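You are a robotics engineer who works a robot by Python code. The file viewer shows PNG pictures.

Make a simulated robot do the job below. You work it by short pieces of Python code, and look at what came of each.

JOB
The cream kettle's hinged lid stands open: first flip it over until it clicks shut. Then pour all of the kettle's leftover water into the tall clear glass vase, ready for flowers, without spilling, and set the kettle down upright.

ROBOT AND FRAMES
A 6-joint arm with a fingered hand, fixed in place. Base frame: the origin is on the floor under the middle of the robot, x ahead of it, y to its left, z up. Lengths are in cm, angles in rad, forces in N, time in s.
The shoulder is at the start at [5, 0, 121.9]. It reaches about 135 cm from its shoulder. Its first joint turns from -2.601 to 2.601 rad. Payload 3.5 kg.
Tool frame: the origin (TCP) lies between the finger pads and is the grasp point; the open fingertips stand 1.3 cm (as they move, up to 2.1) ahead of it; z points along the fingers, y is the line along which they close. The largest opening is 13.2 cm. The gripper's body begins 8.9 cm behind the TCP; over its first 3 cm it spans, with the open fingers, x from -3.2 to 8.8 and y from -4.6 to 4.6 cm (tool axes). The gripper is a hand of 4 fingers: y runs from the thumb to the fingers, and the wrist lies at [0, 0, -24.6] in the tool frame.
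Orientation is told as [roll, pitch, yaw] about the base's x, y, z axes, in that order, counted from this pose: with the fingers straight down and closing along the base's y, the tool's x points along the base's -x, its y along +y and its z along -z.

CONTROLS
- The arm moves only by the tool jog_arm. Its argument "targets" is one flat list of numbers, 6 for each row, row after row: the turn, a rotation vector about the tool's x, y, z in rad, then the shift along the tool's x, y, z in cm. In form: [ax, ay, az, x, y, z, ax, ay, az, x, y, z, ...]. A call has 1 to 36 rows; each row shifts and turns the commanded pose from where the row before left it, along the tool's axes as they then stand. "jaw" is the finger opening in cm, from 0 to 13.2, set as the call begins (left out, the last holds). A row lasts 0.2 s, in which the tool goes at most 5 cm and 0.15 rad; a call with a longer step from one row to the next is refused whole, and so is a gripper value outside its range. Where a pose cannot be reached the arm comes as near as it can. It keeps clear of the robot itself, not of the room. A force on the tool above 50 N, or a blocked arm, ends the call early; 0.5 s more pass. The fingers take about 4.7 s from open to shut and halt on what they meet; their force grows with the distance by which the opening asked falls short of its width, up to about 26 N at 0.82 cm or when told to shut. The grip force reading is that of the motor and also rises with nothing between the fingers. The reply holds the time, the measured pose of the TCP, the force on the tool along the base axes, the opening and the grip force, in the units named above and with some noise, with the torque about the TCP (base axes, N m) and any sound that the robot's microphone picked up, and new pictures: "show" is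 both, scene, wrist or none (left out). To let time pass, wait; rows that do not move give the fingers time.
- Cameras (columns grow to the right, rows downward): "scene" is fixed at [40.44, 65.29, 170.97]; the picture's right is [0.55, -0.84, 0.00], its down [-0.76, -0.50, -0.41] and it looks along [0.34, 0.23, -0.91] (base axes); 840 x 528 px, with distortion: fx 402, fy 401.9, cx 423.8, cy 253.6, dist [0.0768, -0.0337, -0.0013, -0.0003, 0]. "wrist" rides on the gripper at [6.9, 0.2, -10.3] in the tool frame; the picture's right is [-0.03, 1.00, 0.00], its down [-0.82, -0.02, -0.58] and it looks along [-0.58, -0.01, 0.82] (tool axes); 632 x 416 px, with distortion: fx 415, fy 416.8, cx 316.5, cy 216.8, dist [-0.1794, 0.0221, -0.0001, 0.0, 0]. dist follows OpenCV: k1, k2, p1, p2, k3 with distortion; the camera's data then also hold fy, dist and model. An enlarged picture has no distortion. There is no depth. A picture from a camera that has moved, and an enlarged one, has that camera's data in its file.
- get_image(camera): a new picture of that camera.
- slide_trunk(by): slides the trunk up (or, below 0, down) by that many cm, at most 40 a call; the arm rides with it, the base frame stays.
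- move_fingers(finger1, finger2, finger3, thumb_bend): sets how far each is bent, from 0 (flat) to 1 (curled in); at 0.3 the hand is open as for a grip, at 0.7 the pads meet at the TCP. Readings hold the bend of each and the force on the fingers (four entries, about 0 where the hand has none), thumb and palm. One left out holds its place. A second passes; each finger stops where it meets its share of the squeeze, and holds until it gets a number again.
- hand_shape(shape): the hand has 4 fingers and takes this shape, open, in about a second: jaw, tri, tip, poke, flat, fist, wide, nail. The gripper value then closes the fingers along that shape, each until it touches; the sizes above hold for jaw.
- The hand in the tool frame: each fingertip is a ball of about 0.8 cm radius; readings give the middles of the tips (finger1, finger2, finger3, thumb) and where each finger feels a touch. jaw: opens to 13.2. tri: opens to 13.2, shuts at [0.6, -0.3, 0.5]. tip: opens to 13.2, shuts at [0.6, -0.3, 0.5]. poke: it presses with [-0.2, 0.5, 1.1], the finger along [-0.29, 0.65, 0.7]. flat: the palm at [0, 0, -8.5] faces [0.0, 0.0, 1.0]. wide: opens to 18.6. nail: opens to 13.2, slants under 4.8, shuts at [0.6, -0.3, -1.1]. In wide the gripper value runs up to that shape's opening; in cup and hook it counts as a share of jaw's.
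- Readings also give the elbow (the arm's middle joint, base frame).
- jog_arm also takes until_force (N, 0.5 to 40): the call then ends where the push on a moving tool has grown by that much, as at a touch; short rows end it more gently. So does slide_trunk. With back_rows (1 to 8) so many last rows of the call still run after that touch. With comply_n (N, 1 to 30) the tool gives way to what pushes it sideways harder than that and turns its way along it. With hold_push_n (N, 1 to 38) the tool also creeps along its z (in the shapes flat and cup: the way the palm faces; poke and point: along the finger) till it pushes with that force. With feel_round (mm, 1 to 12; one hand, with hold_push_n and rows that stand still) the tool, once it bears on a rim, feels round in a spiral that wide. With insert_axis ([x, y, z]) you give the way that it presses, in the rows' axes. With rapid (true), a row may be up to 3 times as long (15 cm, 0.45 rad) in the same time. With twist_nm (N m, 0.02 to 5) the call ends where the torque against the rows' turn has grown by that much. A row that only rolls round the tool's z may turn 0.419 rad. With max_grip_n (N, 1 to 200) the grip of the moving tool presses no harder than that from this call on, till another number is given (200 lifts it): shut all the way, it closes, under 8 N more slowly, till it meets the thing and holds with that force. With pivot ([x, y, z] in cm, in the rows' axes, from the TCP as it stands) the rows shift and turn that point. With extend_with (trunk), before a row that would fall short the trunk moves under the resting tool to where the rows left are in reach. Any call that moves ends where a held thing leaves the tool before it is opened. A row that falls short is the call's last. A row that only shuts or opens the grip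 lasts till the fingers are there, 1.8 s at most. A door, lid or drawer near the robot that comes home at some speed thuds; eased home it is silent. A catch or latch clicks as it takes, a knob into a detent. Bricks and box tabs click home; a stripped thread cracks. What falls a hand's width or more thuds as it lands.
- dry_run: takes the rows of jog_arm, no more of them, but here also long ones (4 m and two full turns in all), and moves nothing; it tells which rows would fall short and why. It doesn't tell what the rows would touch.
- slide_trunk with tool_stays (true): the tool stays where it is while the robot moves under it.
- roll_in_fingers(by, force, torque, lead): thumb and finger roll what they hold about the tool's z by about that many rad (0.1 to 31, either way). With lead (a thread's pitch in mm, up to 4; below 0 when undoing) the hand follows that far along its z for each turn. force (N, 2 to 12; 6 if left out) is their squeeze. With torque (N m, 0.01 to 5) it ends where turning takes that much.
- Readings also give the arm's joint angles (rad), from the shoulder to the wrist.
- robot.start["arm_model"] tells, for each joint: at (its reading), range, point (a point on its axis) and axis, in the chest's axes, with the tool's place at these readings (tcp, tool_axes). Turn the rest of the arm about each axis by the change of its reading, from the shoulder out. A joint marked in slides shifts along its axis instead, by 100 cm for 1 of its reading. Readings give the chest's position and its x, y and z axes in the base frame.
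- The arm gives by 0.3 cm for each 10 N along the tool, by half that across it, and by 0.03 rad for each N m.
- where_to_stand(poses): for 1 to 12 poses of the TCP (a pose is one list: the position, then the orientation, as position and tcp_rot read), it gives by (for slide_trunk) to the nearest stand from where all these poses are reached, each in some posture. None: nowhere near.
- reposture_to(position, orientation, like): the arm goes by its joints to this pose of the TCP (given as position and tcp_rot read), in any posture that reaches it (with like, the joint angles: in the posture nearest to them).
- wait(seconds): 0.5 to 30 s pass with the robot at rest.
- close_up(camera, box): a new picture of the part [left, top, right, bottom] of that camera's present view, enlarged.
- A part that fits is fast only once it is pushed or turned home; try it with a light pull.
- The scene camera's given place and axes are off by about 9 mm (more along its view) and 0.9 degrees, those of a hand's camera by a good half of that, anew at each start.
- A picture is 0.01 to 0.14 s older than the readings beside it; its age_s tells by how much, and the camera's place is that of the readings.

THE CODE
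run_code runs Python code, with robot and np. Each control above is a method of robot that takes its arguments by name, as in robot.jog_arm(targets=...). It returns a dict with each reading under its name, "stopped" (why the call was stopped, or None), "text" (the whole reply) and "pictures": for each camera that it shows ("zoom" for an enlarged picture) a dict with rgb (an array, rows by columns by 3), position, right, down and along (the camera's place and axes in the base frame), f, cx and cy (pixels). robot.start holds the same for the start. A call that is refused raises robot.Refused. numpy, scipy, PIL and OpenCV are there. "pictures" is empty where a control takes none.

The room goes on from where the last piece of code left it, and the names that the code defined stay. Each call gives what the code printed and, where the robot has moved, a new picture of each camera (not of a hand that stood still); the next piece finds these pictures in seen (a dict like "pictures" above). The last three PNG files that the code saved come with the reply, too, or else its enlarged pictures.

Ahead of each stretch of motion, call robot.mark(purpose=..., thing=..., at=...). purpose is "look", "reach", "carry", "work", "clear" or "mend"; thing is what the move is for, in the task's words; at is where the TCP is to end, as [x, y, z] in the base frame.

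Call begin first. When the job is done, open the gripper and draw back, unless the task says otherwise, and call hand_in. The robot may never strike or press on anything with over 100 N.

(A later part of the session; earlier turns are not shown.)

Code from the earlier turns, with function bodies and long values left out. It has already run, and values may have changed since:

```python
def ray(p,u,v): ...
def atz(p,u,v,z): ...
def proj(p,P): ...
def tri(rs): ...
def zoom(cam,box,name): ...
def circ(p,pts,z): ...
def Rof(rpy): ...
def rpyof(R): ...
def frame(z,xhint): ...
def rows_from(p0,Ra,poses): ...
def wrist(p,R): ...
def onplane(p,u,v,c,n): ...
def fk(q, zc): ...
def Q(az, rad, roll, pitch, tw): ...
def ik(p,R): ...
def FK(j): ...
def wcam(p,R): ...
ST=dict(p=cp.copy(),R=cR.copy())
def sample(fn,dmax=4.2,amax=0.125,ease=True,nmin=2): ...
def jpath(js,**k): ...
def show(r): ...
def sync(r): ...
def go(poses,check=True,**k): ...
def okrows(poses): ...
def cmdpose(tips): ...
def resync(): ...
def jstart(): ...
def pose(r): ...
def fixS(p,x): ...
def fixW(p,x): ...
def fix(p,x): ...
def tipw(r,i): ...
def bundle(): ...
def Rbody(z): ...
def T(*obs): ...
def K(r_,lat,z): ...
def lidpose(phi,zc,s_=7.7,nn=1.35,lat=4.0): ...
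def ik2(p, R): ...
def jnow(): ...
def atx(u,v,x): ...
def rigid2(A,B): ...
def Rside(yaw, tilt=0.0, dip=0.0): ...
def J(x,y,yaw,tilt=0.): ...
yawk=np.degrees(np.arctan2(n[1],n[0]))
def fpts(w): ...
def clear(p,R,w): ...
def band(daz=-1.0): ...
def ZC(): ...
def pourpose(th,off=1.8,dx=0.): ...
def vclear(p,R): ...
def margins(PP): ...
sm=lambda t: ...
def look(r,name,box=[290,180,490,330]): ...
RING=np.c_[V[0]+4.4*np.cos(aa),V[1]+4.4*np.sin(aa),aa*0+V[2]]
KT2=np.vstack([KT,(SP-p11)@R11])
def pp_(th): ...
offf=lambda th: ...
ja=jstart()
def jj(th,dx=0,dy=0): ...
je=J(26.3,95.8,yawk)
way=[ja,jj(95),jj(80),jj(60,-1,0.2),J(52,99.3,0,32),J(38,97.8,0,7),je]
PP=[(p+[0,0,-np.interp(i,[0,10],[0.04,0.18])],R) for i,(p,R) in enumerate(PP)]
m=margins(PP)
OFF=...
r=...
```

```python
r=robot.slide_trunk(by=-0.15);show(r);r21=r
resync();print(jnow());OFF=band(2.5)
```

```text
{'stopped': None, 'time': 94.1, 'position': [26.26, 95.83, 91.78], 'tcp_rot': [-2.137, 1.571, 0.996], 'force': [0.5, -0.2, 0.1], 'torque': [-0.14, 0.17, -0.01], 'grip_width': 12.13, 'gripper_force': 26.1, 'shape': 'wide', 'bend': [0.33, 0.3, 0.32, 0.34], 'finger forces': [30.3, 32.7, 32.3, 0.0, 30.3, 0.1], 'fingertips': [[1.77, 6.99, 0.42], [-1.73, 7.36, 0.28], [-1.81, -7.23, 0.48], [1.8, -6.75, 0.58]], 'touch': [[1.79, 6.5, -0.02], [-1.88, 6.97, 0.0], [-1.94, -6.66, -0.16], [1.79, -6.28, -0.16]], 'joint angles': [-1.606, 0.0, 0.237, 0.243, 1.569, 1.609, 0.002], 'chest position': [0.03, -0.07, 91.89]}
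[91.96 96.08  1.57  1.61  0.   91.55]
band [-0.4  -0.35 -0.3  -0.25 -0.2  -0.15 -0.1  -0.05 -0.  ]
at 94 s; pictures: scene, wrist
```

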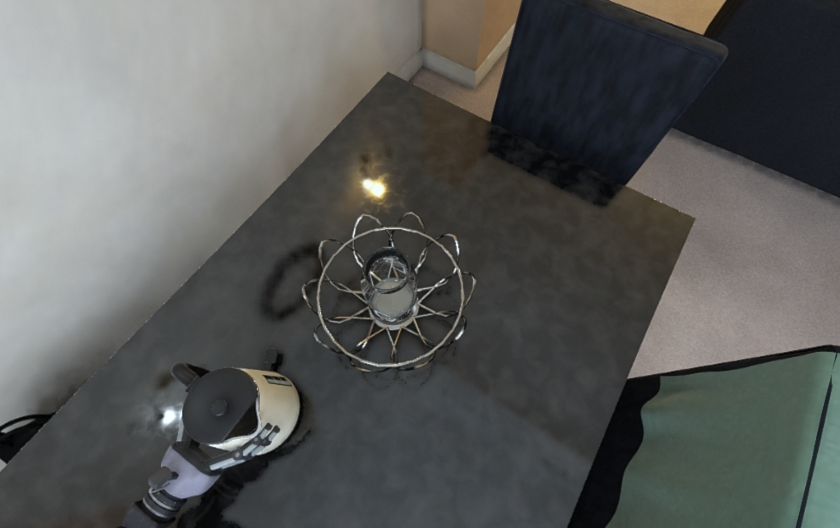

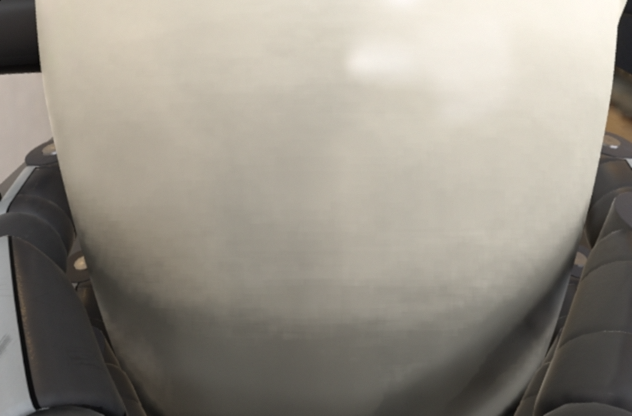

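```python
OFF=-0.3
c=np.array([26.3,95.65,0]);ja=jstart()
jb=J(20.8,ST['p'][1],yawk);print(ja,jb)
PP=[(ST['p'],ST['R'])]+jpath([ja,jb],dmax=2.0)
print([clear(p,R,16.4) for p,R in PP],[clear(PP[-1][0]+[0,0,d],PP[-1][1],16.4) for d in(2,4,6,8,10)])
m=margins(PP);print(m)
robot.mark(purpose='clear',thing="the cream kettle",at=[20.8,95.8,111.7])
r=go(PP,jaw=16.4);r22=r
if r and not r['stopped'] and abs(r['position'][0]-20.8)<.5 and r['grip_width']>16 and max(r['finger forces'])<1:
    r=robot.slide_trunk(by=20);show(r);r23=r
    Z23=zoom('scene',[110,330,320,480],'z23.png')
    Z24=zoom('scene',[280,200,500,390],'z24.png')
```

```text
[91.96 96.08  1.57  1.61  0.   91.59] [95.26 96.46  1.57  1.67 -0.   91.59]
[(0.46, 1.09), (0.76, 1.23), (1.15, 1.8), (1.81, 3.13), (2.43, 4.18), (2.79, 4.73)] [(3.0, 4.34), (3.21, 3.98), (3.42, 4.22), (3.63, 3.98), (3.76, 4.39)]
[-0.3, -0.2, -0.1, 0, 0.1, 0.2, 0.3]
{'stopped': None, 'time': 97.5, 'position': [20.64, 95.81, 91.59], 'tcp_rot': [-0.046, 1.568, 3.094], 'force': [-0.3, 0.2, 0.6], 'torque': [0.03, 0.05, -0.01], 'grip_width': 16.26, 'gripper_force': 0.1, 'shape': 'wide', 'bend': [0.15, 0.15, 0.15, 0.08], 'finger forces': [0.0, 0.1, 0.0, 0.1, 0.1, 0.0], 'fingertips': [[1.81, 9.01, -0.48], [-1.8, 8.98, -0.6], [-1.81, -8.97, -0.44], [1.93, -9.1, -0.52]], 'joint angles': [-1.663, 0.0, 0.239, 0.244, 1.574, 1.667, 0.0], "joints allow a turn about the tool's z of": [2.967, -2.967], 'chest position': [0.03, -0.07, 91.88]}
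rows 6 err [-0.15 -0.13 -0.  ] [0.01 0.17 0.18]
{'stopped': None, 'time': 100.2, 'position': [20.63, 95.82, 111.75], 'tcp_rot': [-0.068, 1.565, 3.069], 'force': [-0.6, -0.7, 0.5], 'torque': [0.0, 0.0, 0.02], 'grip_width': 16.26, 'gripper_force': 0.0, 'shape': 'wide', 'bend': [0.15, 0.15, 0.15, 0.08], 'finger forces': [0.0, 0.0, 0.0, 0.1, 0.1, 0.1], 'fingertips': [[1.81, 9.01, -0.48], [-1.8, 8.98, -0.6], [-1.81, -8.97, -0.44], [1.93, -9.1, -0.52]], 'joint angles': [-1.663, 0.0, 0.239, 0.244, 1.576, 1.667, 0.0], 'chest position': [-0.08, 0.09, 111.88]}
at 100 s; pictures: scene, wrist, z23.png, z24.png
```

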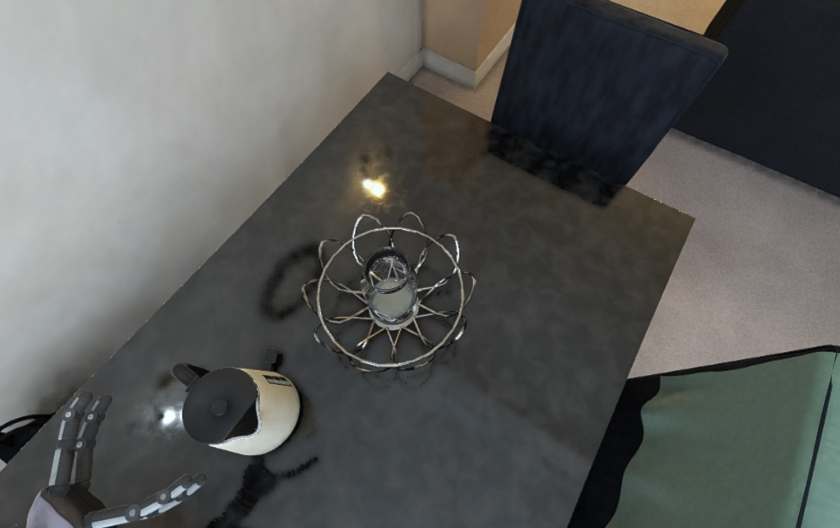

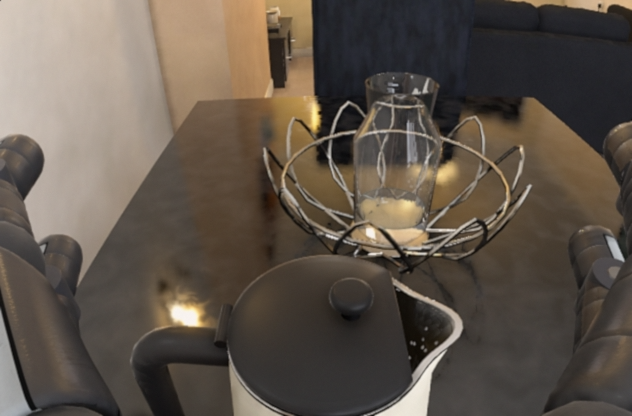

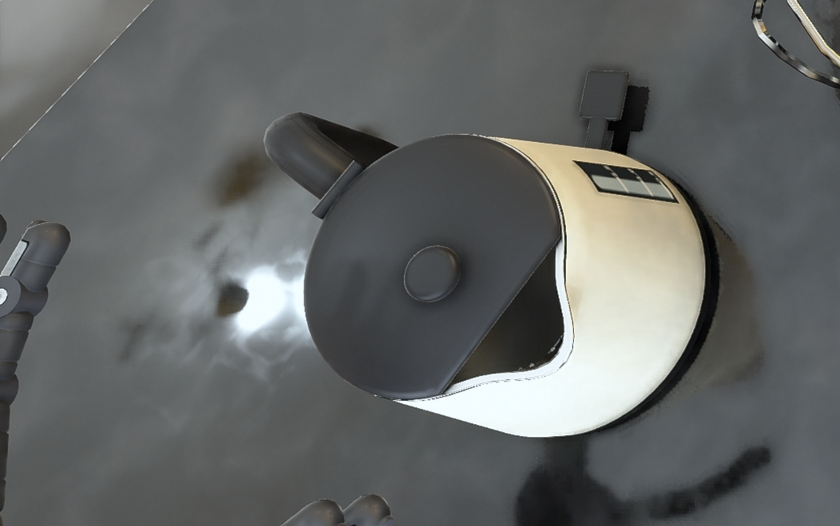

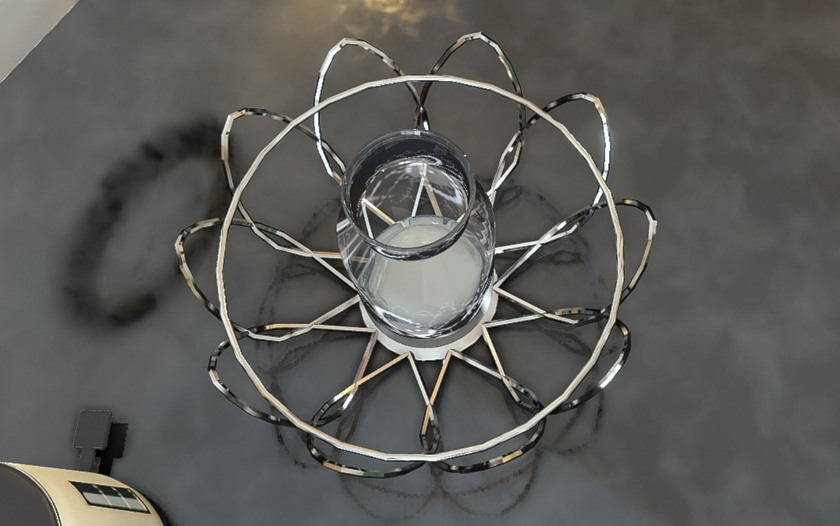

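Request:
hand_in()

```text
Handed in.
```

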